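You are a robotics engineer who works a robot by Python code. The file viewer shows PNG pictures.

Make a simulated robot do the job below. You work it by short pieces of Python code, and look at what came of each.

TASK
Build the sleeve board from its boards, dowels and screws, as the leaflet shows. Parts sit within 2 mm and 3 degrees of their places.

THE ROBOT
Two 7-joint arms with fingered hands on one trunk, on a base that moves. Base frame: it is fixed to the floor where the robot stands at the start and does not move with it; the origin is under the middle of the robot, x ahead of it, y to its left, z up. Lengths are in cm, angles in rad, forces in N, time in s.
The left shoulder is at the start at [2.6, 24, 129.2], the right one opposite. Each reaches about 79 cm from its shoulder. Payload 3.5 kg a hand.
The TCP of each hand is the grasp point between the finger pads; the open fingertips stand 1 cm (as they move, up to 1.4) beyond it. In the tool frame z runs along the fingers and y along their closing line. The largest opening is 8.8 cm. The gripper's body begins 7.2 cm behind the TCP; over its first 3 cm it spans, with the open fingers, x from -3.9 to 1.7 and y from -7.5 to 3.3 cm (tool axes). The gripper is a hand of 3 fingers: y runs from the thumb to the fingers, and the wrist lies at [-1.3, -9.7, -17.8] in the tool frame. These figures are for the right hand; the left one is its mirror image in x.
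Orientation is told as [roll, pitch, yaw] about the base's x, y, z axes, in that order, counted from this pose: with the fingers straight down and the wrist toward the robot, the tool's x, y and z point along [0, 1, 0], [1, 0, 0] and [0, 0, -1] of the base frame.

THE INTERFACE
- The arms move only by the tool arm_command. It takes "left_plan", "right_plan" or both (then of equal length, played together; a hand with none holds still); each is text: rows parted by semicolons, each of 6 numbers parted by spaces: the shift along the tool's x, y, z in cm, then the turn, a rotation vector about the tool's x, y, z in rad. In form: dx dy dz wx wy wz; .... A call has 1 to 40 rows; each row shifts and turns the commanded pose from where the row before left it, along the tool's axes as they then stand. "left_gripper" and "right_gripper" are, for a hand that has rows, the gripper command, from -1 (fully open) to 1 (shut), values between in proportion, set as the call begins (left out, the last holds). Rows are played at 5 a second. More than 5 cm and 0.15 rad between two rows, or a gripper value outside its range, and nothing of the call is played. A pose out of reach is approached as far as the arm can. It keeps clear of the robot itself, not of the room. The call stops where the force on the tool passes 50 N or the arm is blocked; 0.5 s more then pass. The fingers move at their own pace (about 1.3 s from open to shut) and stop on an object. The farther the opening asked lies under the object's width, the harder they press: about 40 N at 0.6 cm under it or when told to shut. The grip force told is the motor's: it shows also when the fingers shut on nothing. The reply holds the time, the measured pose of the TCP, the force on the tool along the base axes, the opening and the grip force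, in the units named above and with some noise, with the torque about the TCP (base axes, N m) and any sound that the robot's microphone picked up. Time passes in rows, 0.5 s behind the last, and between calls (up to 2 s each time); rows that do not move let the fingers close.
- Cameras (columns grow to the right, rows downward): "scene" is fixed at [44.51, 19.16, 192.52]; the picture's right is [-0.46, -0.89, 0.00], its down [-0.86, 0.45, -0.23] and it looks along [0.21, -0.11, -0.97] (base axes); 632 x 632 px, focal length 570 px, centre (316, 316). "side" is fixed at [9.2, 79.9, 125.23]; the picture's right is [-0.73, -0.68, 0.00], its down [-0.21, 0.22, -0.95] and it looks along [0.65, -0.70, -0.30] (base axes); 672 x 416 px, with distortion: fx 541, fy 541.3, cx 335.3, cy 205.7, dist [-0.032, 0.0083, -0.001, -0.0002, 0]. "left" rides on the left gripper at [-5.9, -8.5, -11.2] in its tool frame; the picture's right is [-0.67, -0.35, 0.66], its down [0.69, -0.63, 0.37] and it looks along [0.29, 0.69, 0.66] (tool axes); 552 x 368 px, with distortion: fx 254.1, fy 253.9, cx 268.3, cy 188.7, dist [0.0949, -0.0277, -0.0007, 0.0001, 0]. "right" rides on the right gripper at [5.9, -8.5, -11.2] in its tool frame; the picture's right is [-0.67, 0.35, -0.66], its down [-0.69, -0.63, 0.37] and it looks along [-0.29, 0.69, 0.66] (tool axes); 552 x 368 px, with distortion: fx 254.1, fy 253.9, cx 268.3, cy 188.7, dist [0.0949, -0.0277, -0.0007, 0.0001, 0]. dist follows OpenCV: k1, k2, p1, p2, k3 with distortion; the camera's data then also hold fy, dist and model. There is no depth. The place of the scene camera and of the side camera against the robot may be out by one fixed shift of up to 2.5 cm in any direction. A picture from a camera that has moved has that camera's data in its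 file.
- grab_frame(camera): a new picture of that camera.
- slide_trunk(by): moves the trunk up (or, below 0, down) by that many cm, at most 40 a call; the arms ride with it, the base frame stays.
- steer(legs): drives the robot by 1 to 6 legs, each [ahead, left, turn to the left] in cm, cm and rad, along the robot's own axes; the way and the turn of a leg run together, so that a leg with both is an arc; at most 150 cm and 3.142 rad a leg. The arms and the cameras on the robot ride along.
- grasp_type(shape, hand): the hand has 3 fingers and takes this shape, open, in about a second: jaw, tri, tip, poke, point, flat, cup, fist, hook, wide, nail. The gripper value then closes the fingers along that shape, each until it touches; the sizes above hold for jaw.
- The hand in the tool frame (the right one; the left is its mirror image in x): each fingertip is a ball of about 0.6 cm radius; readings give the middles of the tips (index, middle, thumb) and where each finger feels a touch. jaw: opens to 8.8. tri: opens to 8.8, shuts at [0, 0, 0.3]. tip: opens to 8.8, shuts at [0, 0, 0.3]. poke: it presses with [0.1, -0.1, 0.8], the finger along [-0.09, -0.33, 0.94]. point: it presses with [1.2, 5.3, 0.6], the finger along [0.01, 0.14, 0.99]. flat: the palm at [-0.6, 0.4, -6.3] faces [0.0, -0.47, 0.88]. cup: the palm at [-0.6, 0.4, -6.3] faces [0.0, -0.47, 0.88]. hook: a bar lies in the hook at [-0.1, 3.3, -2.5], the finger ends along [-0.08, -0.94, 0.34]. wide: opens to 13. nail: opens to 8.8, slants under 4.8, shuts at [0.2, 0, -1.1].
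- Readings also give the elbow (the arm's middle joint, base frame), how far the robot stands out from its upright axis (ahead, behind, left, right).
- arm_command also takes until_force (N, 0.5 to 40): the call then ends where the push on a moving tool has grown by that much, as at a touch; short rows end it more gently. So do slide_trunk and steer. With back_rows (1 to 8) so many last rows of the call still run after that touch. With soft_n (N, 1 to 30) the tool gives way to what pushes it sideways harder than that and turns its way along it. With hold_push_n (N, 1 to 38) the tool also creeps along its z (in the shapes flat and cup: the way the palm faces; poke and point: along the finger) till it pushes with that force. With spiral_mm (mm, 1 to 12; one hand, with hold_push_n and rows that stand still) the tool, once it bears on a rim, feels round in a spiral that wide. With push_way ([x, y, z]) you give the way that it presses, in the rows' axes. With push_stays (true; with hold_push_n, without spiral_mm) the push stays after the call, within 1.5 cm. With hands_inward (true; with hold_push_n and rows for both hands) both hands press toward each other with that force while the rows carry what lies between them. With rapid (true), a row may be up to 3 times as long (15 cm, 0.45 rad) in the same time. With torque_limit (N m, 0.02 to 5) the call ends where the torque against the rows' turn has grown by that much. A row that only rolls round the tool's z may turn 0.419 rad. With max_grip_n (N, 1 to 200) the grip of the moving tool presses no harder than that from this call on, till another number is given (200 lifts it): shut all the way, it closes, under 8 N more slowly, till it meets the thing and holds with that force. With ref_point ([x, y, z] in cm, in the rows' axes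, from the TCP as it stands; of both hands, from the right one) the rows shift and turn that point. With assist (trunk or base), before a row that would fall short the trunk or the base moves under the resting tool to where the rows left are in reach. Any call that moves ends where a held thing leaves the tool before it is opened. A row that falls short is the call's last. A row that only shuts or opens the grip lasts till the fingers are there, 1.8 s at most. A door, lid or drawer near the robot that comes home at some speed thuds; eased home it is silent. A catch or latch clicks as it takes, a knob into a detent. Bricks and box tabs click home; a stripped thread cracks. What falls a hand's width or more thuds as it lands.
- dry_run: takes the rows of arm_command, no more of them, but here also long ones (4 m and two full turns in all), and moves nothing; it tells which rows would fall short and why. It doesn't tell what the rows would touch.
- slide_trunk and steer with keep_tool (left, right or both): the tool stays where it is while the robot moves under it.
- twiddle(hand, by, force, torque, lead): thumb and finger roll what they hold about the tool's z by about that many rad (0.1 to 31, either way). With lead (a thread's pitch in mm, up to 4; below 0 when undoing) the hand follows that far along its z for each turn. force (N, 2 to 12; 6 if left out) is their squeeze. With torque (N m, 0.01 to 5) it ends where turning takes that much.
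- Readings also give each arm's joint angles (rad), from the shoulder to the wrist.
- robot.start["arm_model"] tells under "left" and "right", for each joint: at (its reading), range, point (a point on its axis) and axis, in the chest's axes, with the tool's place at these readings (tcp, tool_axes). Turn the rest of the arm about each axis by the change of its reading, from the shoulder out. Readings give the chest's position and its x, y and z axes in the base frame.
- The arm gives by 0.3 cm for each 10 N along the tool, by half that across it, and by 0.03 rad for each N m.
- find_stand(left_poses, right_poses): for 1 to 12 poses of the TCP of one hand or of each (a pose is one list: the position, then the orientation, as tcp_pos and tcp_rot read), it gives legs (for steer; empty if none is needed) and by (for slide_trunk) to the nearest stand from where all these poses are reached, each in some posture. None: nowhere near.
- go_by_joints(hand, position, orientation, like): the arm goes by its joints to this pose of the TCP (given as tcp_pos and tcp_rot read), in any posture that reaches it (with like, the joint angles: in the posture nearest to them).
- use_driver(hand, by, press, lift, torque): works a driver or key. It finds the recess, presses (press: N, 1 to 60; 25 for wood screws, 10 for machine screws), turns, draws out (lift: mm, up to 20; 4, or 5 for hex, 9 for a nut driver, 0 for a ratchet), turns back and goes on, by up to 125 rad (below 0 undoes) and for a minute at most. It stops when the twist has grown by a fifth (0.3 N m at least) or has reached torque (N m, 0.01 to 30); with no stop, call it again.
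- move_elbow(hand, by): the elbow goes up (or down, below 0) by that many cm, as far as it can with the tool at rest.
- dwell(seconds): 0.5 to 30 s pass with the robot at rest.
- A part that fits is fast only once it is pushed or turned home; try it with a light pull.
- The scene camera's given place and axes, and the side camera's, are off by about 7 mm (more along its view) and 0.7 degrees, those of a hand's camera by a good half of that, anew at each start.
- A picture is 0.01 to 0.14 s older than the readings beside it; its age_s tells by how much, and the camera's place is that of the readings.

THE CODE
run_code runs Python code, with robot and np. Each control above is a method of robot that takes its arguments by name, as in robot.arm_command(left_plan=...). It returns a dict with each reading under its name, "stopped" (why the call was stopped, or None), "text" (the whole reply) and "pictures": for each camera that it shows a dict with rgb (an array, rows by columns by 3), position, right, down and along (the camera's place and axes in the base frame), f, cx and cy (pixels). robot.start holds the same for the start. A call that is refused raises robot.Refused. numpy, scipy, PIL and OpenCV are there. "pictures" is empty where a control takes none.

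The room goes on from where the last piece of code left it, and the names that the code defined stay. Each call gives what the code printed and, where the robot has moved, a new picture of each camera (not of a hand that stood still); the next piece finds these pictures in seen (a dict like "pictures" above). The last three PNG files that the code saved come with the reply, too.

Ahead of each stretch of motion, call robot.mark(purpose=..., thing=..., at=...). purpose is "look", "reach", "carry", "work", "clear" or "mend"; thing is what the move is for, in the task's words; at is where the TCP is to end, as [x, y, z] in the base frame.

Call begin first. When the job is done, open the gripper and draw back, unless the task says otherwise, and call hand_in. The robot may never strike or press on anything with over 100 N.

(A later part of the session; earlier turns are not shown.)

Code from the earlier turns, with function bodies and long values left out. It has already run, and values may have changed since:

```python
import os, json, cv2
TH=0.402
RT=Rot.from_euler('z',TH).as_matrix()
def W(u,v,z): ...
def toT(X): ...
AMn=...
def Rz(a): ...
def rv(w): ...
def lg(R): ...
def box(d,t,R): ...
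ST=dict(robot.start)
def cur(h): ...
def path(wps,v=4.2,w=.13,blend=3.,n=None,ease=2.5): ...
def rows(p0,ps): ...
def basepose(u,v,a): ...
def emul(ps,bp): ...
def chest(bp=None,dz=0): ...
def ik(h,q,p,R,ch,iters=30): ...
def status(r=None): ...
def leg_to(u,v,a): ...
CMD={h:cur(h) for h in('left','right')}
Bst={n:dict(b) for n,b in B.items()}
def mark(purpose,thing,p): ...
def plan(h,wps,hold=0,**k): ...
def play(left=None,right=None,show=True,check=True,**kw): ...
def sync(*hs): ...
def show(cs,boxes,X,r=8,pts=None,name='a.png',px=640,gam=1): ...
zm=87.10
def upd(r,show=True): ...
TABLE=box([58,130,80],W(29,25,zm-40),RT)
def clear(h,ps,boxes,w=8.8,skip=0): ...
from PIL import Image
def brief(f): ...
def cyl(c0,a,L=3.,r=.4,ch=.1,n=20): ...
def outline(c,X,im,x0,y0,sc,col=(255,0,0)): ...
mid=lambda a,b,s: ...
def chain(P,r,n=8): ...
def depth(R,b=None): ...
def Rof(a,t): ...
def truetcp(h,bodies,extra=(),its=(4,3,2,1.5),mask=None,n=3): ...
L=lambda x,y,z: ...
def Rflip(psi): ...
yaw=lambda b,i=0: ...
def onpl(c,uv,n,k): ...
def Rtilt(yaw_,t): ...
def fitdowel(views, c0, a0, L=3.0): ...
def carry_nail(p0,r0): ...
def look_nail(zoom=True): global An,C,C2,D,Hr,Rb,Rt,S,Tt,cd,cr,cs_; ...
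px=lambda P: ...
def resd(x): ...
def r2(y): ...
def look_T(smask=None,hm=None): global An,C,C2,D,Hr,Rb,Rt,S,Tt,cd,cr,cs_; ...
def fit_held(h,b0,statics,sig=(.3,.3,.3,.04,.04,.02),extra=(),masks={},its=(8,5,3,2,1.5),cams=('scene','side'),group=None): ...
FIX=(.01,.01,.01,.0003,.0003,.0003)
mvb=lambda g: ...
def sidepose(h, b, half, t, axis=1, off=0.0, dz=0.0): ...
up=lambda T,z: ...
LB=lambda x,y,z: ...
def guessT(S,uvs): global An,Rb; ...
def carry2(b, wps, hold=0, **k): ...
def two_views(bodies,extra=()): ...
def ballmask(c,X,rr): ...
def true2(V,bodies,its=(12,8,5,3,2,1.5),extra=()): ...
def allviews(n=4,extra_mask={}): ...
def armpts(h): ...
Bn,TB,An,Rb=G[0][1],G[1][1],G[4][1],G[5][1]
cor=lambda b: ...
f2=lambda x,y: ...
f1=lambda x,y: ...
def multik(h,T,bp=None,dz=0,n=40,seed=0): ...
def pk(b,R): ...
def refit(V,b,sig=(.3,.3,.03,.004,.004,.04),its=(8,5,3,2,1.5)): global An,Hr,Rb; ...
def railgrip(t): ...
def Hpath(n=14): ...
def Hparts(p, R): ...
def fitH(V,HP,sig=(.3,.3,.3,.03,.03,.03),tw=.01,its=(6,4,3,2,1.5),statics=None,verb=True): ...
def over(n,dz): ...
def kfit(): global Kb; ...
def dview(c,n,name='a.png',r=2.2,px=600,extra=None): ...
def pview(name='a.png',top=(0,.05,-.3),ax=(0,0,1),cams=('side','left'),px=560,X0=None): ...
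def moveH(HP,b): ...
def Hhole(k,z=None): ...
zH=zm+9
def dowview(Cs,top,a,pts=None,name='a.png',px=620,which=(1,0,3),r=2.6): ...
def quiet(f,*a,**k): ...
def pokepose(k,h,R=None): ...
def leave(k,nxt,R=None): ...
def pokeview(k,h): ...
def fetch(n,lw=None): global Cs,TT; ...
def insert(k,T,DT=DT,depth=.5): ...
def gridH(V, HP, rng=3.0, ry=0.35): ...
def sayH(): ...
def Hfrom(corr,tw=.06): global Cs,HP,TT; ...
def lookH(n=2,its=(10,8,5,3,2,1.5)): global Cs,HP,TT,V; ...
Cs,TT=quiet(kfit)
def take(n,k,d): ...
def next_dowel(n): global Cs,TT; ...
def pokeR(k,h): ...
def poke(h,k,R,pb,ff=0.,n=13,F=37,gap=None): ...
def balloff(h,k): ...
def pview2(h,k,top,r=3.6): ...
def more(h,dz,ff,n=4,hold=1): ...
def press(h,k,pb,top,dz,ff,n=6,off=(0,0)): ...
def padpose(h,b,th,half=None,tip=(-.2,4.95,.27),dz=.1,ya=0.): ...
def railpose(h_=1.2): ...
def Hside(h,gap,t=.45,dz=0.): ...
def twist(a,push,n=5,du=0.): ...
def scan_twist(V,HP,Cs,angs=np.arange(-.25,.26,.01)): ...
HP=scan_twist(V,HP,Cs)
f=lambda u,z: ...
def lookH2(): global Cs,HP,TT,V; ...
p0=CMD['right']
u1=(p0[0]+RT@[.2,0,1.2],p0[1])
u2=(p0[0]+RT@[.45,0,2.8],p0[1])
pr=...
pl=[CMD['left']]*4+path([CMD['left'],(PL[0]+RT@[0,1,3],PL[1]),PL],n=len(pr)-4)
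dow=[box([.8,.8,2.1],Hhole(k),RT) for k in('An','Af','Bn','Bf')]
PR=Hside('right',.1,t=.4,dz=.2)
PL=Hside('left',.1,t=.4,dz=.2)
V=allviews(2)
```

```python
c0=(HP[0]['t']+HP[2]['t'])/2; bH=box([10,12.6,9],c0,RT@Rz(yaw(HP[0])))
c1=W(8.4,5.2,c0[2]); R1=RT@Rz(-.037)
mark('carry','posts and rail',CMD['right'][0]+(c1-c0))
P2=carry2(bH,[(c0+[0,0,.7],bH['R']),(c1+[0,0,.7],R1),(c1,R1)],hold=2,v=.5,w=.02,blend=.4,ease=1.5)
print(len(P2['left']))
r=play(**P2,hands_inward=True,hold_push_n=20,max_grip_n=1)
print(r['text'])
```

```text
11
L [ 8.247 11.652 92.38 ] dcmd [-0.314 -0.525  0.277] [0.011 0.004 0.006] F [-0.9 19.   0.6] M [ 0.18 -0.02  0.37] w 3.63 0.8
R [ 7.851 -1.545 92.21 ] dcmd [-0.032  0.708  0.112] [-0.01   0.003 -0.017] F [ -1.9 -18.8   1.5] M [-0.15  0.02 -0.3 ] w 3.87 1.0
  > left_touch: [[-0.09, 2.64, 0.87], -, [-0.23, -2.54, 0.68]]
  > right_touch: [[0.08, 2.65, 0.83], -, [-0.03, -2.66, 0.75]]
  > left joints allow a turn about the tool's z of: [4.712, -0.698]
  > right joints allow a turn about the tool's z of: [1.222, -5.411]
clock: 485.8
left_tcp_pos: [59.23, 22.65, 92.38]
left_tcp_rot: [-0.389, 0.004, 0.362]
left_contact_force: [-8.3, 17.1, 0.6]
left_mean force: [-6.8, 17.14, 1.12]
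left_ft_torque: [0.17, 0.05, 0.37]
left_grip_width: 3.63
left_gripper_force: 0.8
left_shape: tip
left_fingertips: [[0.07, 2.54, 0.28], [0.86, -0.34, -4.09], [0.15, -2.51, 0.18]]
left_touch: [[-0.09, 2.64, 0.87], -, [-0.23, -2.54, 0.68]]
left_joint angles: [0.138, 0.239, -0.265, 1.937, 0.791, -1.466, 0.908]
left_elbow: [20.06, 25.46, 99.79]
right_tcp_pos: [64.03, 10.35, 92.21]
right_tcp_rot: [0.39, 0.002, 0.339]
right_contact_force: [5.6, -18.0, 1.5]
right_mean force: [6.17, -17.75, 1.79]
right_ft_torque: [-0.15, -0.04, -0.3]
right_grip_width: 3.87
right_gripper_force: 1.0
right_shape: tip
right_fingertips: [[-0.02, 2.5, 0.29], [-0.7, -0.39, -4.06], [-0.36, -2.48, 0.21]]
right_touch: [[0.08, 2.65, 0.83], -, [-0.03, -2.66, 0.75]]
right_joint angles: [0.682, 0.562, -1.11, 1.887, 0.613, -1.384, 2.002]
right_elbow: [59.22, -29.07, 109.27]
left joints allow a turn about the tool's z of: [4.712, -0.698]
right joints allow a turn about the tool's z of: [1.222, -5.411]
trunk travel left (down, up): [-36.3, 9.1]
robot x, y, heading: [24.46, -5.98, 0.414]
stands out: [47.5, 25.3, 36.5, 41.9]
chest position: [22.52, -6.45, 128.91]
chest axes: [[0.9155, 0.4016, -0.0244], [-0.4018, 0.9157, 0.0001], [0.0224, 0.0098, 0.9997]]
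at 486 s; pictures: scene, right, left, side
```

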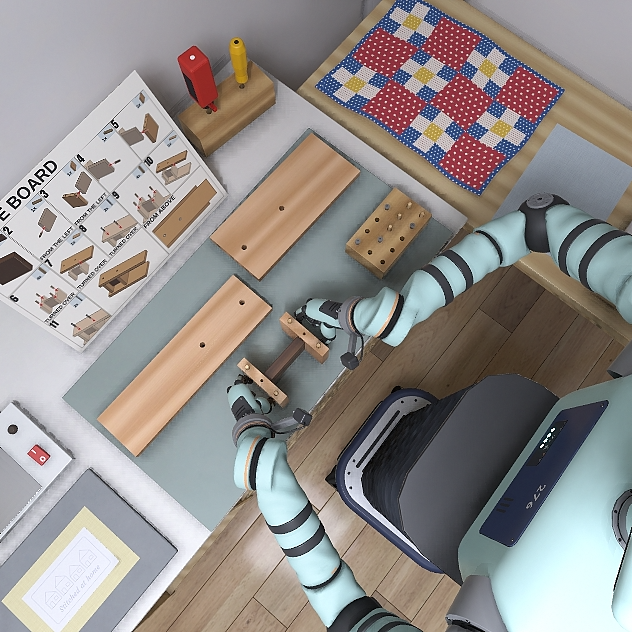

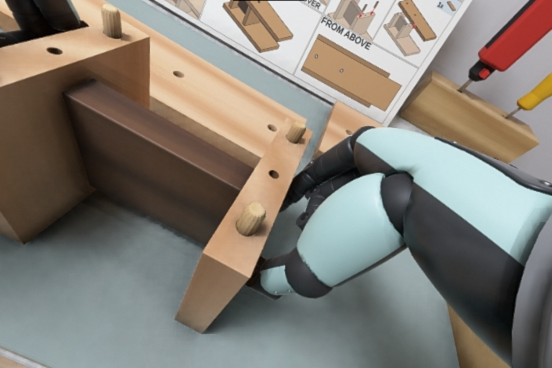

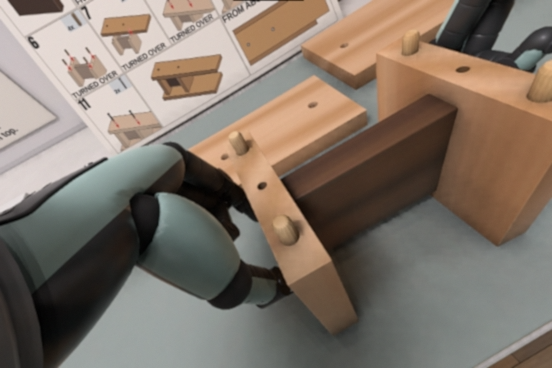

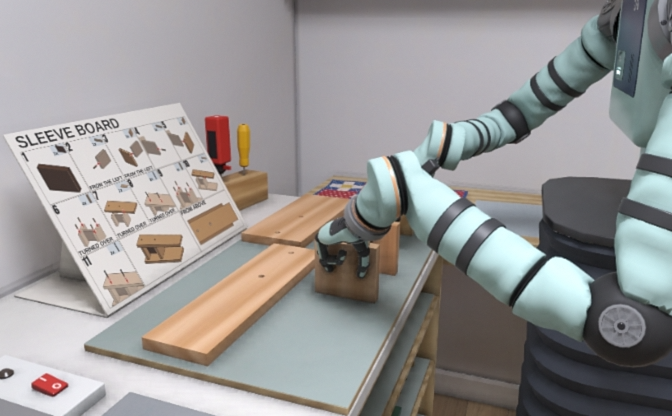

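```python
M=R1@bH['R'].T
HP=[box(g['d'],c1+M@(g['t']-c0)+RT@[-.2,0,0],M@g['R']) for g in HP]
V=allviews(2)
HP,Cs,TT=fitH(V,HP,sig=(.4,.4,.3,.03,.03,.03),tw=.02,its=(8,5,3,2,1.5)); sayH(); print(zm+4.5)
show(Cs[:2],HP,HP[1]['t'],r=10)
```

```text
body 0 [ 8.409  5.103 91.562] moved [ 0.184 -0.062 -0.03  -0.001 -0.002 -0.004]
 body 1 [22.598 16.452 88.039] moved [-0.007 -0.01   0.006  0.    -0.    -0.   ]
 body 2 [ 28.524 -19.285  88.011] moved [ 0.003  0.011 -0.001 -0.    -0.     0.   ]
 view 0 [ 0.126  0.049 -0.202 -0.    -0.002  0.002] [(0, 0, 171, 0.17), (0, 1, 159, 0.13), (0, 2, 203, 0.2), (1, 0, 108, 0.1), (2, 0, 114, 0.09)]
 view 1 [ 0.115  0.035 -0.149 -0.004 -0.001 -0.004] [(0, 0, 205, 0.19), (0, 1, 156, 0.11), (0, 2, 121, 0.08), (1, 0, 88, 0.09), (2, 0, 45, 0.18)]
 view 2 [ 0.01   0.015 -0.047  0.     0.     0.   ] [(0, 0, 91, 0.13), (0, 1, 85, 0.18), (0, 2, 61, 0.09), (1, 0, 121, 0.06), (2, 0, 89, 0.05)]
 view 3 [ 0.035 -0.046  0.002  0.     0.    -0.   ] [(0, 0, 10, 0.11), (0, 2, 86, 0.12), (1, 0, 305, 0.17), (2, 0, 123, 0.13)]
 body 0 [ 8.151 -0.236 91.604] moved [-0.001  0.002  0.001 -0.001  0.001  0.001]
 body 1 [ 8.408  5.093 91.561] moved [-0.    -0.01  -0.001  0.    -0.002 -0.   ]
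 body 2 [ 8.622 10.516 91.612] moved [ 0.006  0.002  0.002 -0.    -0.     0.   ]
 body 3 [22.598 16.453 88.039] moved [-0.007 -0.009  0.006  0.    -0.    -0.   ]
 body 4 [ 28.523 -19.285  88.011] moved [ 0.003  0.012 -0.002 -0.    -0.     0.   ]
 view 0 [ 0.126  0.052 -0.21  -0.001 -0.003  0.002] [(0, 0, 173, 0.15), (1, 0, 146, 0.09), (2, 0, 204, 0.16), (3, 0, 109, 0.11), (4, 0, 113, 0.09)]
 view 1 [ 0.109  0.041 -0.154 -0.004 -0.001 -0.004] [(0, 0, 204, 0.17), (1, 0, 159, 0.06), (2, 0, 120, 0.08), (3, 0, 87, 0.07), (4, 0, 43, 0.18)]
 view 2 [ 0.008  0.016 -0.043  0.     0.     0.   ] [(0, 0, 92, 0.14), (1, 0, 79, 0.22), (2, 0, 62, 0.11), (3, 0, 121, 0.06), (4, 0, 90, 0.06)]
 view 3 [ 0.039 -0.049 -0.001  0.     0.    -0.   ] [(0, 0, 11, 0.07), (2, 0, 85, 0.12), (3, 0, 305, 0.17), (4, 0, 123, 0.13)]
 part [ 8.151 -0.236 91.604] [-0.002 -0.001 -0.04 ]
 part [ 8.408  5.093 91.561] [ 0.002 -0.035 -0.041]
 part [ 8.622 10.516 91.612] [-0.001  0.    -0.046]
left [ 8.402 11.713 92.191] [-0.158 -0.464  0.088]
right [ 7.966 -1.585 92.073] [ 0.083  0.668 -0.025]
A [ 8.151 -0.236 91.604] B [ 8.622 10.516 91.612] yaw -0.040 spacing 10.76 twists [-0.001, -0.035, 0.0]
91.61347608714868
at 488 s; pictures: a.png
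```

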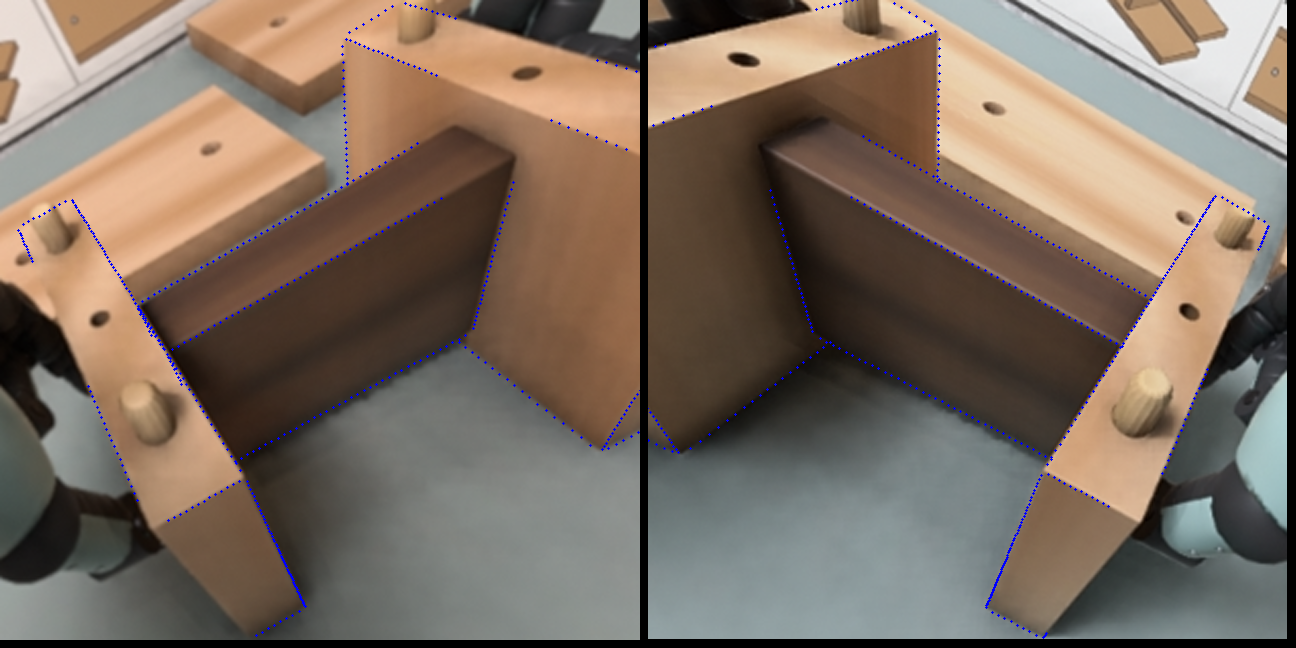

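```python
print(AMn['left']['rng'],AMn['right']['rng'])
FB=Bst['F']; print(FB)
def foot_goal(dz=0.):
    e=HP[2]['t']-HP[0]['t']; e[2]=0; e/=np.linalg.norm(e); R=np.c_[np.cross(e,[0,0,1]),e,[0,0,1]]
    c=(HP[0]['t']+HP[2]['t'])/2; c=np.array([c[0],c[1],zH+.9+dz])
    return box(FB['d'],c-e*6.65,R)
FG=foot_goal(); print(toT(FG['t']),lg(RT.T@FG['R']))
for bpar in[(-34.9,-1.1,.012),(-33,-10,0),(-31,-10,0),(-33,-19,0),(-33,-12,-.2)]:
    bp=basepose(*bpar); print('--',bpar)
    for h in('left','right'):
        for nm,b in(('pick',FB),('place',box(FG['d'],FG['t']+[0,0,2],FG['R']))):
            q,ep,er,el,wr=ik(h,np.array(ST[h+'_joint angles']),*sidepose(h,b,15,.15),chest(bp,0),80); print(h,nm,np.round(q,2),'%.2f %.3f'%(ep,er),np.round(toT(el)))
```

```text
[[-1.152  2.967]
 [-0.401  2.566]
 [-2.566  2.566]
 [ 0.035  2.513]
 [-2.862  2.862]
 [-2.862  2.862]
 [-3.002  3.002]] [[-1.152  2.967]
 [-0.401  2.566]
 [-2.566  2.566]
 [ 0.035  2.513]
 [-2.862  2.862]
 [-2.862  2.862]
 [-3.002  3.002]]
{'d': array([13.   , 30.   ,  1.799]), 't': array([89.997,  2.1  , 88.013]), 'R': array([[ 0.934, -0.357,  0.   ],
       [ 0.357,  0.934,  0.   ],
       [ 0.   ,  0.   ,  1.   ]])}
[ 8.096 -1.504 97.013] [ 0.     0.    -0.044]
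-- (-34.9, -1.1, 0.012)
left pick [ 1.23 -0.13 -1.34  0.14  1.19 -0.6   0.93] 2.44 0.022 [ -7.  11. 117.]
left place [ 0.3   0.29 -0.29  2.08  0.87 -1.92  1.13] 0.00 0.000 [-22.  31. 102.]
right pick [ 0.98  0.79 -1.29  0.76  1.66 -0.52  0.38] 0.00 0.000 [ -8. -40. 118.]
right place [ 0.69  1.   -0.96  2.19  0.96 -1.54  1.84] 0.00 0.000 [-15. -47. 117.]
-- (-33, -10, 0)
left pick [ 0.86  0.08 -0.42  0.79  0.52 -1.    0.81] 0.00 0.000 [ -6.  12. 110.]
left place [ 0.16  0.5  -0.1   2.16  1.05 -1.81  1.01] 0.00 0.000 [-24.  28. 103.]
right pick [ 0.97  0.75 -1.26  1.05  1.13 -0.64  1.01] 0.00 0.000 [ -6. -48. 118.]
right place [ 0.74  0.68 -1.    2.15  0.97 -1.88  2.03] 0.00 0.000 [-10. -48. 112.]
-- (-31, -10, 0)
left pick [ 0.76  0.1  -0.42  0.96  0.51 -1.1   0.86] 0.00 0.000 [ -6.  13. 108.]
left place [ 0.1   0.51 -0.1   2.23  1.06 -1.83  1.03] 0.00 0.000 [-24.  29. 103.]
right pick [ 0.93  0.81 -1.24  1.19  1.03 -0.69  1.13] 0.00 0.000 [ -5. -50. 118.]
right place [ 0.69  0.67 -1.    2.22  0.97 -1.95  2.07] 0.00 0.000 [ -9. -48. 111.]
-- (-33, -19, 0)
left pick [ 0.75  0.22 -0.31  0.93  0.66 -1.05  0.63] 0.00 0.000 [ -8.   8. 109.]
left place [ 0.08  0.66  0.08  2.06  1.22 -1.66  0.79] 0.00 0.000 [-27.  24. 105.]
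right pick [ 0.99  0.59 -1.21  1.06  0.96 -0.81  1.24] 0.00 0.000 [ -5. -53. 116.]
right place [ 0.79  0.36 -1.02  1.97  0.95 -2.05  2.11] 0.00 0.000 [ -8. -48. 110.]
-- (-33, -12, -0.2)
left pick [ 0.58  0.26 -0.23  1.19  0.54 -1.2   0.86] 0.00 0.000 [ -6.  13. 106.]
left place [-0.13  0.62  0.15  2.29  1.11 -1.73  1.01] 0.00 0.000 [-24.  29. 105.]
right pick [ 1.12  0.34 -1.29  0.61  1.37 -0.61  0.64] 0.00 0.000 [ -8. -43. 117.]
right place [ 0.89  0.44 -1.1   1.95  0.96 -1.79  1.91] 0.00 0.000 [-12. -47. 112.]
at 488 s; pictures: none, as the robot has not moved
```

```python
TL7=.25
bpF=basepose(-33,-10,0.)
def endpose(h,b,gap,dz=0.,t=None): return sidepose(h,b,b['d'][1]/2+gap,TL7 if t is None else t,dz=dz)
sv=dict(CMD)
for h,s in(('left',1),('right',-1)): CMD[h]=(cur(h)[0]-RT@[0,s*.35,0],CMD[h][1])
goal={h:emul([endpose(h,FB,.6,dz=4.5)],bpF)[0] for h in('left','right')}
pL,RL_=CMD['left']; pR,RR_=CMD['right']
wl=[(pL+RT@[0,2.8,.5],RL_),(W(20,14,95),mid(RL_,goal['left'][1],.6)),goal['left']]
wr=[(pR+RT@[0,-2.8,.5],RR_),(W(17,-13,96.5),mid(RR_,goal['right'][1],.5)),goal['right']]
PL=plan('left',wl,v=3.2,blend=1.5,n=14); PR=plan('right',wr,v=3.2,blend=1.5,n=14)
print([np.round(toT(p),1) for p,_ in PL]); print([np.round(toT(p),1) for p,_ in PR])
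Kbox=box([9.5,9.5,6.6],W(9.05,-26.69,zm+3.3),RT)
for h,ps in(('left',PL),('right',PR)): clear(h,ps[1:],{'A':HP[0],'B':HP[2],'K':Kbox,'top':TB,'foot':FB},w=3.7)
print(robot.dry_run(left_plan=rows(CMD['left'],PL),right_plan=rows(CMD['right'],PR))['text'])
print(leg_to(-33,-10,0.))
```

```text
[array([ 8.2, 11.7, 92.5]), array([ 8.3, 13. , 92.7]), array([ 9.7, 14.1, 93.1]), array([11.8, 14.1, 93.5]), array([13.9, 14.1, 93.9]), array([16. , 14. , 94.3]), array([18.1, 14. , 94.7]), array([20.1, 13.6, 94.8]), array([21.7, 12.2, 94.5]), array([23.2, 10.7, 94. ]), array([24.6,  9.2, 93.6]), array([26. ,  7.8, 93.1]), array([26.8,  6.9, 92.9]), array([27.1,  6.6, 92.8])]
[array([ 7.9, -1.7, 92.3]), array([ 8. , -3.4, 92.6]), array([ 9.4, -5.5, 93.3]), array([11.3, -7.4, 94.1]), array([13.2, -9.3, 94.9]), array([ 15.1, -11.2,  95.7]), array([ 17. , -13.1,  96.3]), array([ 18.7, -15.4,  95.8]), array([ 20.3, -17.6,  95.2]), array([ 21.9, -19.8,  94.5]), array([ 23.5, -22. ,  93.9]), array([ 25. , -24.1,  93.3]), array([ 26. , -25.5,  92.9]), array([ 26.3, -25.9,  92.8])]
left {'A': (8.9, 'row', 12, 'pt', 15), 'B': (0.3, 'row', 0, 'pt', 0), 'K': (26.5, 'row', 12, 'pt', 15), 'top': (2.9, 'row', 12, 'pt', 2), 'foot': (10.3, 'row', 12, 'pt', 0)}
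right {'A': (1.1, 'row', 0, 'pt', 0), 'B': (11.8, 'row', 0, 'pt', 0), 'K': (5.5, 'row', 8, 'pt', 2), 'top': (7.0, 'row', 0, 'pt', 0), 'foot': (2.8, 'row', 12, 'pt', 1)}
every row is in reach
left fingertips at the last pose, as now bent (base frame): [[81.0, 26.0, 92.2], [77.7, 26.5, 96.3], [76.3, 24.3, 92.3]]
right fingertips at the last pose, as now bent (base frame): [[92.8, -3.9, 92.5], [90.7, -6.5, 96.6], [88.2, -5.9, 92.5]]
[1.8999127405718206, -8.920480772463279, -0.011999999999999955]
at 488 s; pictures: scene, side
```

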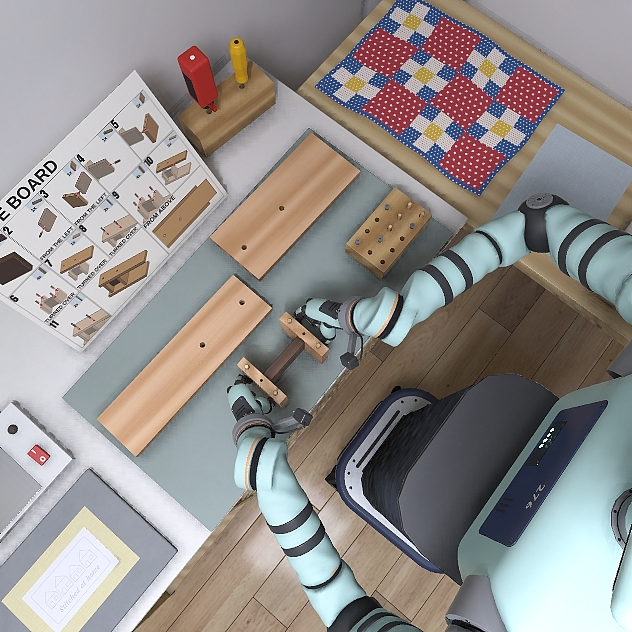

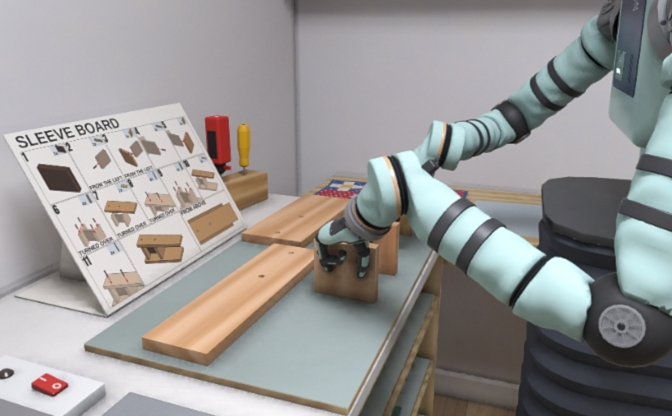

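```python
mark('reach','foot',endpose('right',FB,.6,dz=4.5)[0])
PL=plan('left',wl,v=3.2,blend=1.5,n=15,ease=3.5); PR=plan('right',wr,v=3.2,blend=1.5,n=15,ease=3.5)
r=play(left=PL,right=PR,check=False)
if not r.get('stopped'):
    r=robot.steer(legs=[leg_to(-33,-10,0.)]); upd(r,False); sync(); status(r)
    x_,y_,a=ST['robot x, y, heading']; print(toT(np.array([x_,y_,0])),a-TH)
```

```text
STOPPED: stopped in row 4 (right hand): the held thing left the tool; the commanded pose is now the measured one
L [ 8.352 12.564 92.44 ] dcmd [-18.78    5.97   -0.344] [-0.154  0.009 -0.028] F [ 0.4  0.7 -1.1] M [-0.01  0.01 -0.02] w 3.71 0.0
R [ 8.167 -3.103 92.52 ] dcmd [-18.15   22.792  -0.264] [ 0.15  -0.005 -0.024] F [-0.  -0.5  0.7] M [-0.04 -0.04 -0.01] w 3.83 0.0
  > left joints allow a turn about the tool's z of: [4.712, -0.698]
  > right joints allow a turn about the tool's z of: [1.222, -5.934]
  > stopped in row 4 (right hand): the held thing left the tool; the commanded pose is now the measured one
at 489 s; pictures: scene, right, left, side
```

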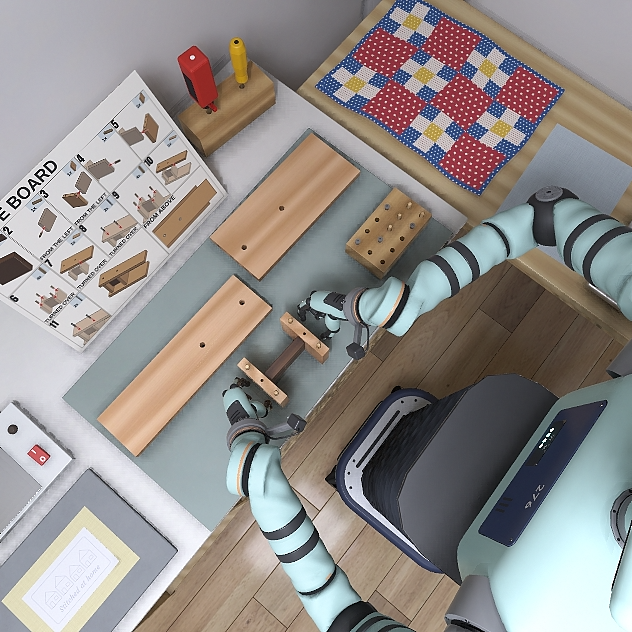

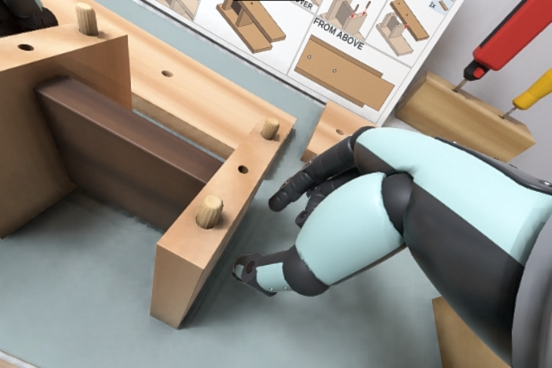

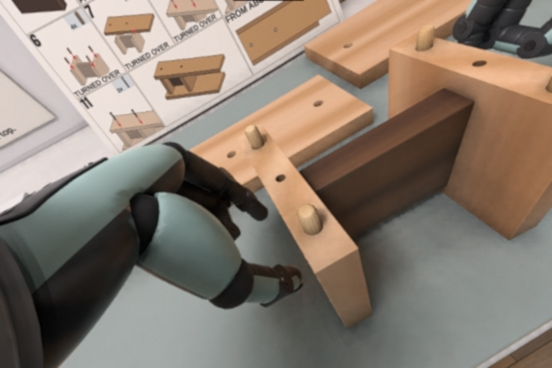

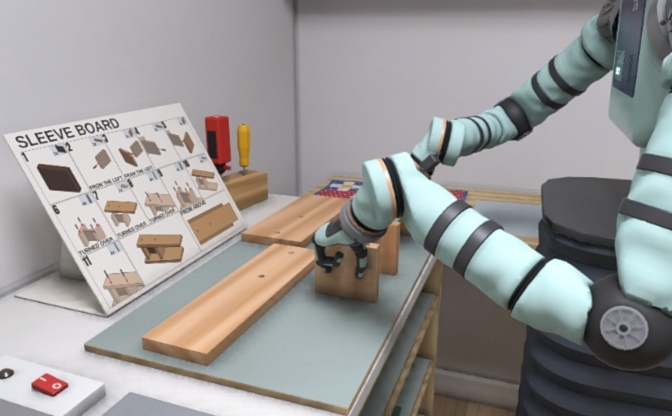

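```python
sync(); pL,RL_=CMD['left']; pR,RR_=CMD['right']
wl=[(W(10,14.3,93.2),RL_),(W(20,14.3,95),mid(RL_,goal['left'][1],.6)),goal['left']]
wr=[(W(17,-13,96.5),mid(RR_,goal['right'][1],.5)),goal['right']]
PL=plan('left',wl,v=3.2,blend=1.5,n=12); PR=plan('right',wr,v=3.2,blend=1.5,n=12)
for h,ps in(('left',PL),('right',PR)): clear(h,ps[1:],{'A':HP[0],'B':HP[2],'K':Kbox,'top':TB,'foot':FB},w=5.5)
G55=1-2*5.5/8.8
r=play(left=PL,right=PR,check=False,left_gripper=G55,right_gripper=G55)
if not r.get('stopped'):
    r=robot.steer(legs=[leg_to(-33,-10,0.)]); upd(r,False); sync(); status(r)
    x_,y_,a=ST['robot x, y, heading']; print(toT(np.array([x_,y_,0])),a-TH)
```

```text
left {'A': (8.9, 'row', 10, 'pt', 15), 'B': (1.2, 'row', 0, 'pt', 0), 'K': (26.5, 'row', 10, 'pt', 15), 'top': (3.0, 'row', 10, 'pt', 2), 'foot': (10.3, 'row', 10, 'pt', 0)}
right {'A': (2.5, 'row', 0, 'pt', 0), 'B': (13.3, 'row', 0, 'pt', 0), 'K': (4.6, 'row', 6, 'pt', 2), 'top': (5.9, 'row', 0, 'pt', 0), 'foot': (2.8, 'row', 10, 'pt', 1)}
L [27.127  6.581 92.83 ] dcmd [-0.004 -0.013  0.046] [ 0.006 -0.     0.002] F [-0.1 -0.3  0.9] M [ 0.01 -0.    0.02] w 5.51 0.0
R [ 26.192 -26.109  92.86 ] dcmd [-0.125 -0.215  0.076] [ 0.002 -0.001 -0.006] F [-0.5 -0.5  0.3] M [0.05 0.01 0.02] w 5.16 0.1
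  > left joints allow a turn about the tool's z of: [0.873, -1.047]
  > right joints allow a turn about the tool's z of: [1.571, -0.175]
L [29.183 -3.204 92.72 ] dcmd [0. 0. 0.] [0. 0. 0.] F [ 0.8 -0.2 -0.4] M [-0.03  0.01  0.01] w 5.51 0.0
R [ 28.018 -35.872  92.8  ] dcmd [0. 0. 0.] [0. 0. 0.] F [ 0.8 -0.2  0.8] M [ 0.02 -0.01 -0.01] w 5.16 0.0
[-32.64   -9.681   0.   ] 0.004999999999999949
at 494 s; pictures: scene, right, left, side
```

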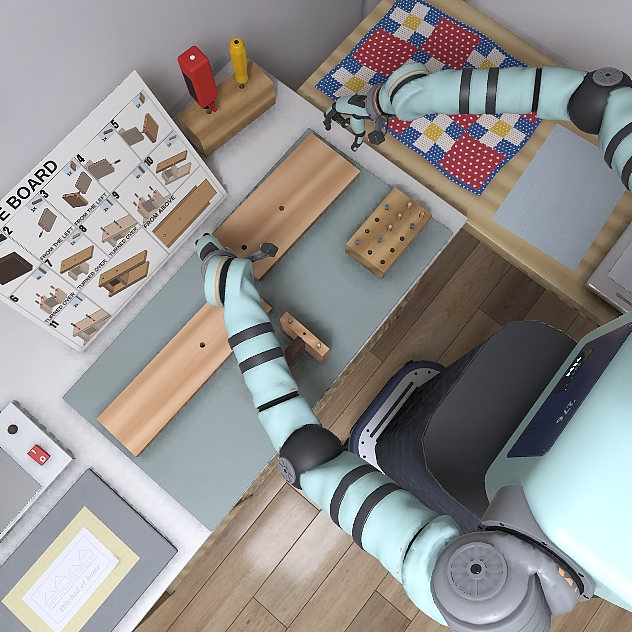

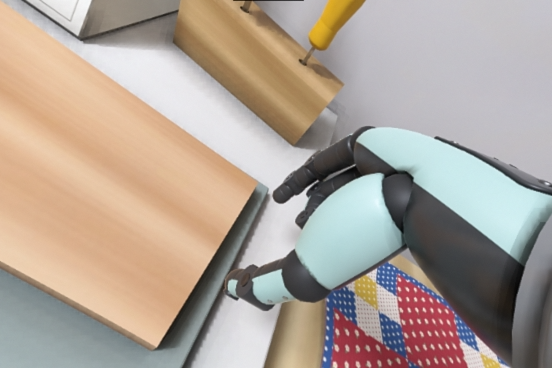

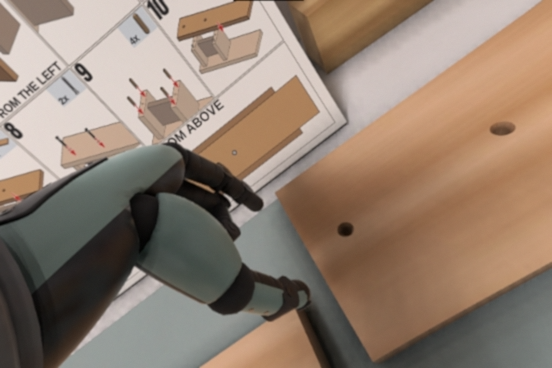

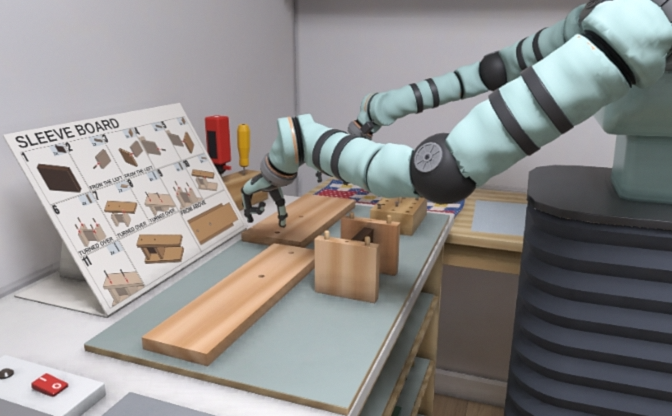

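```python
V=allviews(2)
G,Cs,TT=true2(V,[(FB,[FB],(.03,.03,.01,.0005,.0005,.001)),(TB,[TB],FIX)],extra=HP)
for h in TT: print(h,toT(TT[h][0]),(TT[h][0]-CMD[h][0])@RT,lg(TT[h][1]@CMD[h][1].T)@RT,'goal',toT(endpose(h,FB,0)[0]),ST[h+'_fingertips'],ST[h+'_joint angles'])
show(Cs[:2],[FB,TB],FB['t'],r=22)
```

```text
body 0 [ 28.512 -19.298  88.011] moved [-0.008 -0.002 -0.002 -0.    -0.     0.   ]
 body 1 [22.604 16.465 88.038] moved [-0.001  0.003  0.005 -0.    -0.     0.   ]
 view 0 [ 0.008 -0.107  0.101  0.002 -0.002 -0.003] [(0, 0, 161, 0.03), (1, 0, 3, 0.07)]
 view 1 [-0.014  0.008 -0.102  0.002  0.004 -0.003] [(0, 0, 182, 0.04)]
 view 2 [ 0.002 -0.006 -0.028  0.     0.    -0.   ] [(0, 0, 82, 0.05), (1, 0, 79, 0.02)]
 view 3 [ 0.029 -0.039 -0.019 -0.     0.     0.   ] [(0, 0, 194, 0.11), (1, 0, 304, 0.18)]
left [29.225 -3.314 92.844] [ 0.042 -0.111  0.124] [ 0.002 -0.002 -0.003] goal [29.15  -3.66  88.284] [[0.01, 3.31, 0.43], [0.79, -0.29, -4.0], [0.0, -3.4, 0.2]] [0.815, 0.183, -0.429, 1.033, 0.705, -1.157, 0.883]
right [ 27.952 -35.871  92.662] [-0.066  0.001 -0.138] [ 0.002  0.004 -0.003] goal [ 27.991 -34.937  88.284] [[-0.04, 3.34, 0.29], [-0.68, -0.3, -3.89], [-0.03, -3.46, 0.18]] [0.911, 0.873, -1.084, 1.222, 1.236, -0.735, 0.956]
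at 494 s; pictures: a.png
```

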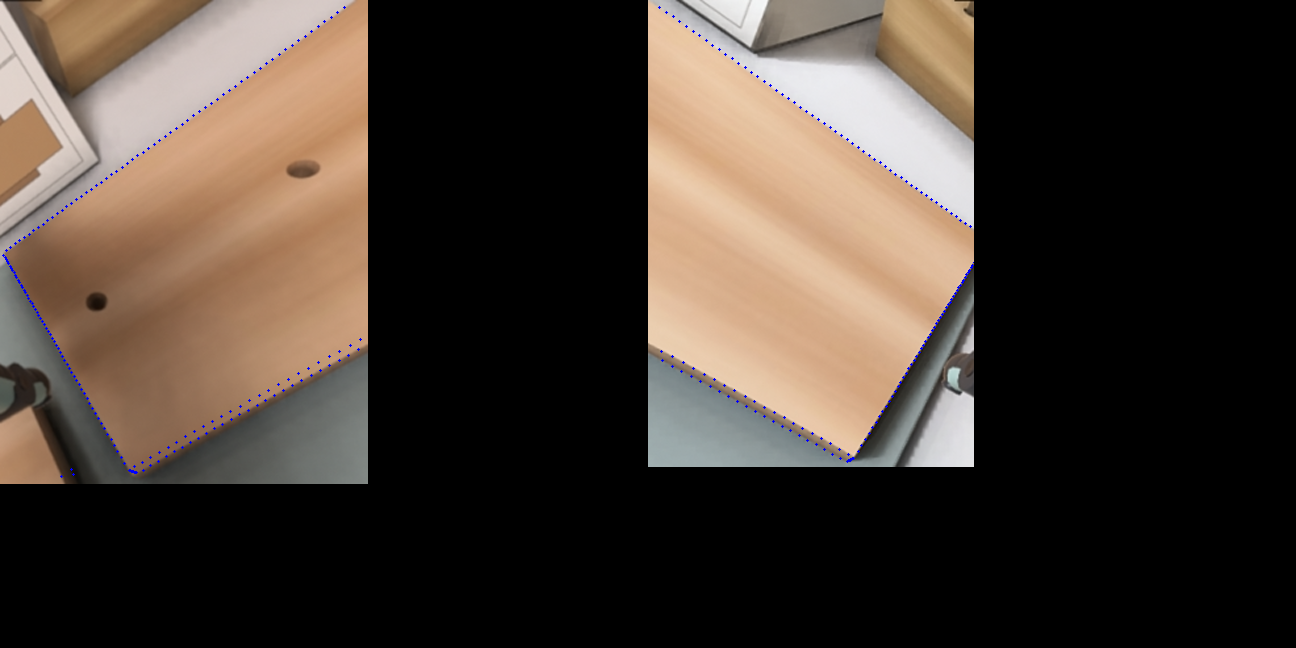

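```python
for h in('left','right'):
    M=TT[h][1]@CMD[h][1].T; CMD[h]=(CMD[h][0]+.85*(TT[h][0]-CMD[h][0]),rv(.7*lg(M))@CMD[h][1])
mark('reach','foot',endpose('right',FB,0)[0])
P={h:plan(h,[endpose(h,FB,g,dz=1.8),endpose(h,FB,.12,dz=.05)],v=1.2,blend=.8,n=6) for h,g in(('left',.4),('right',.55))}
r=play(**P,check=False)
if not r.get('stopped'):
    P={h:[CMD[h]]*5 for h in('left','right')}
    r=play(**P,check=False,hands_inward=True,hold_push_n=22,max_grip_n=1)
```

```text
L [29.189 -3.445 88.37 ] dcmd [0.034 0.095 0.036] [ 0.002 -0.004  0.003] F [0.1 0.9 0. ] M [ 0.01 -0.01  0.01] w 5.51 0.1
R [ 27.665 -35.016  88.62 ] dcmd [-0.321  0.041  0.286] [-0.    -0.002 -0.002] F [ 0.5 -2.7  1.2] M [-0.02 -0.   -0.01] w 5.59 0.1
  > right_touch: [[0.39, 3.44, 0.34], -, [0.4, -3.65, 0.38]]
  > left joints allow a turn about the tool's z of: [0.698, -0.873]
  > right joints allow a turn about the tool's z of: [1.396, 0.0]
L [29.075 -4.07  88.24 ] dcmd [-0.079 -0.53  -0.094] [ 0.008 -0.     0.007] F [ 0.5 19.3  1.2] M [0.09 0.01 0.12] w 5.74 0.1
R [ 27.957 -34.303  88.54 ] dcmd [-0.029  0.754  0.206] [-0.012 -0.005 -0.014] F [ -0.5 -21.    2. ] M [-0.14 -0.06 -0.4 ] w 5.57 0.6
  > left_touch: [[0.01, 3.46, 0.53], -, [-0.13, -3.62, 0.17]]
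  > right_touch: [[-0.02, 3.58, 0.7], -, [-0.02, -3.56, 0.09]]
  > left joints allow a turn about the tool's z of: [0.524, -0.698]
  > right joints allow a turn about the tool's z of: [1.396, 0.0]
at 497 s; pictures: scene, right, left, side
```

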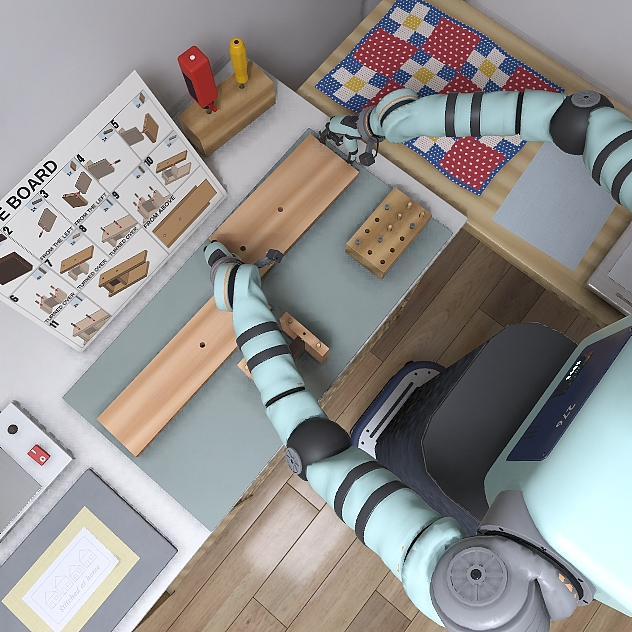

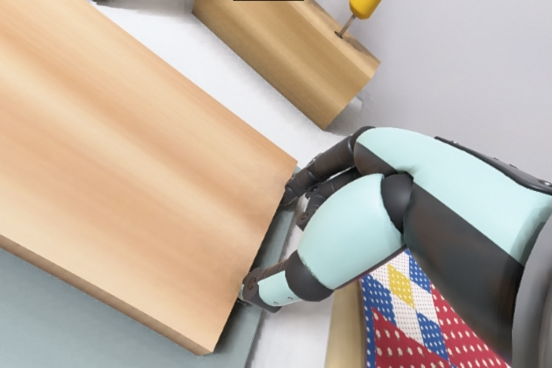

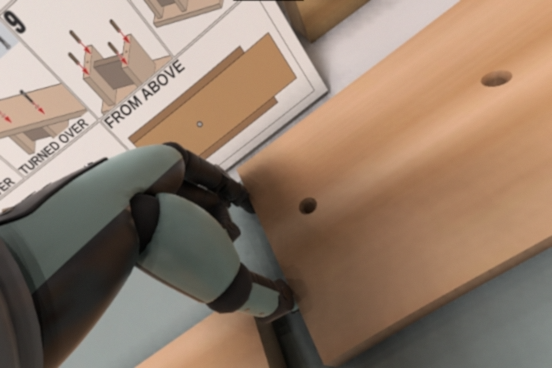

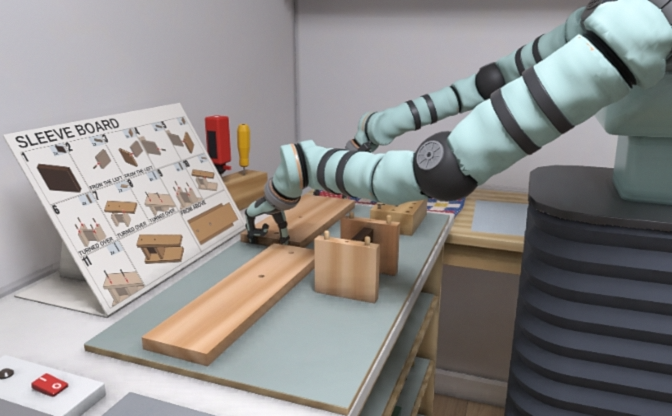

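```python
V=allviews(1)
G,Cs,TT=true2(V,[(FB,[FB],(.3,.3,.01,.0005,.0005,.02)),(TB,[TB],FIX),(HP[1],HP,(.1,.1,.005,.0005,.0005,.01))],its=(5,3,2,1.5))
Fh=G[0][1]; HP=G[2][1:]; sayH(); print(toT(Fh['t']),yaw(Fh))
for h in TT: print(h,Fh['R'].T@(TT[h][0]-Fh['t']))
FG=foot_goal(); t0=Fh['t']; R0_=Fh['R']
wps=[(t0+[0,0,3.5],R0_),(W(25,-9,98.2),mid(R0_,FG['R'],.4)),(W(17,-2.5,99.8),FG['R']),(FG['t']+[0,0,1.9],FG['R'])]
P2=carry2(Fh,wps,hold=1,v=1.6,w=.02,blend=3,ease=5); print(len(P2['left']))
print(robot.dry_run(left_plan=rows(CMD['left'],P2['left']),right_plan=rows(CMD['right'],P2['right']))['text'])
print([np.round(toT((a[0]+b[0])/2),1) for a,b in zip(P2['left'],P2['right'])])
```

```text
body 0 [ 28.536 -18.952  88.012] moved [ 0.015  0.345 -0.001  0.    -0.     0.001]
 body 1 [22.604 16.464 88.039] moved [-0.001  0.002  0.006 -0.    -0.     0.   ]
 body 2 [ 8.331  5.029 91.56 ] moved [-0.077 -0.064 -0.001 -0.    -0.     0.004]
 view 0 [-0.089  0.148  0.169 -0.002  0.001 -0.002] [(0, 0, 101, 0.04), (1, 0, 22, 0.16)]
 view 1 [-0.005  0.23  -0.073 -0.     0.003 -0.003] [(0, 0, 128, 0.04)]
 view 2 [ 0.001  0.002 -0.027 -0.     0.    -0.   ] [(0, 0, 69, 0.06), (1, 0, 82, 0.03), (2, 0, 55, 0.17)]
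 view 3 [ 0.032 -0.051 -0.021 -0.     0.     0.   ] [(0, 0, 123, 0.06), (1, 0, 298, 0.2), (2, 0, 66, 0.17), (2, 1, 32, 0.11), (2, 2, 150, 0.23)]
A [ 8.093 -0.301 91.604] B [ 8.526 10.452 91.611] yaw -0.036 spacing 10.76 twists [-0.001, -0.035, 0.0]
[ 28.536 -18.952  88.012] -0.03630169964990519
left [-0.103 15.003  0.38 ]
right [ -0.074 -15.165   0.437]
28
every row is in reach
left fingertips at the last pose, as now bent (base frame): [[62.3, 24.9, 98.7], [58.3, 25.1, 102.7], [55.9, 22.6, 98.7]]
right fingertips at the last pose, as now bent (base frame): [[72.3, -2.2, 99.0], [69.3, -4.9, 103.1], [66.2, -4.7, 99.0]]
[array([ 28.6, -19.3,  88.5]), array([ 28.6, -19.3,  89. ]), array([ 28.6, -19.3,  89.8]), array([ 28.5, -19.1,  90.8]), array([ 28.2, -18.4,  92. ]), array([ 27.9, -17.3,  93.1]), array([ 27.4, -16.1,  94. ]), array([ 27. , -14.8,  94.8]), array([ 26.5, -13.6,  95.7]), array([ 26.1, -12.3,  96.5]), array([ 25.6, -11.1,  97.3]), array([24.9, -9.9, 98. ]), array([24. , -8.7, 98.6]), array([22.9, -7.6, 98.9]), array([21.7, -6.6, 99.2]), array([20.5, -5.7, 99.4]), array([19.3, -4.7, 99.7]), array([18. , -3.8, 99.9]), array([16.6, -3.1, 99.9]), array([15.1, -2.7, 99.9]), array([13.5, -2.5, 99.8]), array([12. , -2.3, 99.6]), array([10.6, -2.2, 99.5]), array([ 9.5, -2.1, 99.4]), array([ 8.7, -2. , 99.3]), array([ 8.2, -1.9, 99.3]), array([ 8.1, -1.9, 99.2]), array([ 8.1, -1.9, 99.2])]
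at 497 s; pictures: scene, side
```

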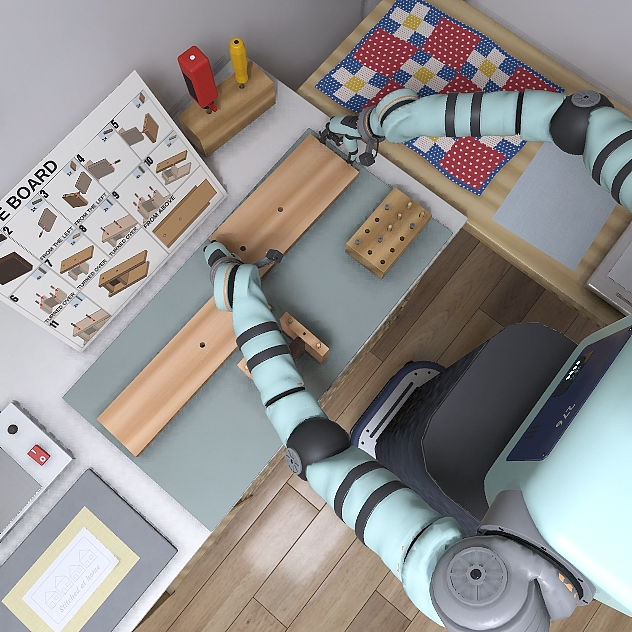

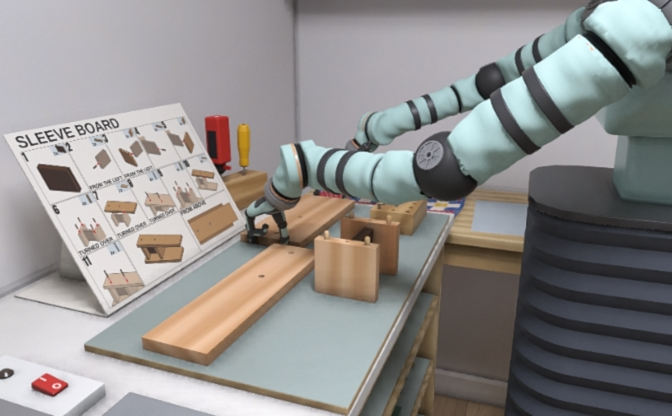

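```python
mark('carry','foot',P2['right'][-1][0])
P2=carry2(Fh,[(t0+[0,0,2.5],R0_)],v=.9,ease=2)
r=play(**P2,check=False,hands_inward=True,hold_push_n=24,max_grip_n=1)
print(ST.get('left_mean force'),ST.get('right_mean force'),ST['left_fingertips'],ST['right_fingertips'])
Fh=box(Fh['d'],t0+[0,0,2.4],R0_)
V=allviews(1)
G,Cs,TT=true2(V,[(Fh,[Fh],(.3,.3,.3,.02,.02,.02)),(TB,[TB],FIX),(HP[1],HP,(.03,.03,.005,.0005,.0005,.003))],its=(5,3,2,1.5))
Fh=G[0][1]; print(toT(Fh['t']),lg(RT.T@Fh['R']))
for h in TT: print(h,Fh['R'].T@(TT[h][0]-Fh['t']))
```

```text
L [29.389 -4.074 90.56 ] dcmd [ 0.234 -0.533 -0.274] [0.011 0.001 0.023] F [ 0.7 24.4 -2.5] M [ 0.11 -0.02  0.51] w 5.58 1.1
R [ 28.049 -34.114  90.82 ] dcmd [ 0.062  0.943 -0.014] [-0.016 -0.003 -0.019] F [ -0.4 -24.3  -2.1] M [-0.17  0.01 -0.54] w 5.59 1.6
  > left_touch: [[-0.03, 3.65, 0.54], -, [0.09, -3.47, 0.25]]
  > right_touch: [[0.02, 3.66, 0.74], -, [-0.05, -3.4, 0.05]]
  > left joints allow a turn about the tool's z of: [0.873, -0.873]
  > right joints allow a turn about the tool's z of: [1.396, -0.175]
None None [[0.36, 3.48, 0.34], [0.81, -0.3, -4.05], [0.45, -3.22, 0.19]] [[-0.26, 3.49, 0.38], [-0.68, -0.4, -4.12], [-0.49, -3.17, 0.19]]
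 body 0 [ 28.659 -18.83   90.36 ] moved [ 0.123  0.121 -0.052 -0.003 -0.013  0.   ]
 body 1 [22.603 16.464 88.04 ] moved [-0.002  0.002  0.007 -0.    -0.     0.   ]
 body 2 [ 8.318  5.022 91.56 ] moved [-0.013 -0.007 -0.001 -0.    -0.    -0.   ]
 view 0 [ 0.193  0.146 -0.24   0.003  0.001  0.004] [(0, 0, 91, 0.05), (1, 0, 18, 0.14)]
 view 1 [ 0.241  0.07  -0.188  0.    -0.     0.001] [(0, 0, 99, 0.05)]
 view 2 [-0.002  0.002 -0.027  0.     0.    -0.001] [(0, 0, 67, 0.18), (1, 0, 81, 0.03), (2, 0, 52, 0.22)]
 view 3 [ 0.026 -0.039 -0.016 -0.     0.    -0.   ] [(0, 0, 134, 0.14), (1, 0, 306, 0.18), (2, 0, 67, 0.15), (2, 1, 33, 0.13), (2, 2, 150, 0.23)]
[ 28.659 -18.83   90.36 ] [-0.002 -0.013 -0.036]
left [ 0.357 15.003 -0.012]
right [  0.189 -15.21    0.242]
at 499 s; pictures: scene, right, left, side
```

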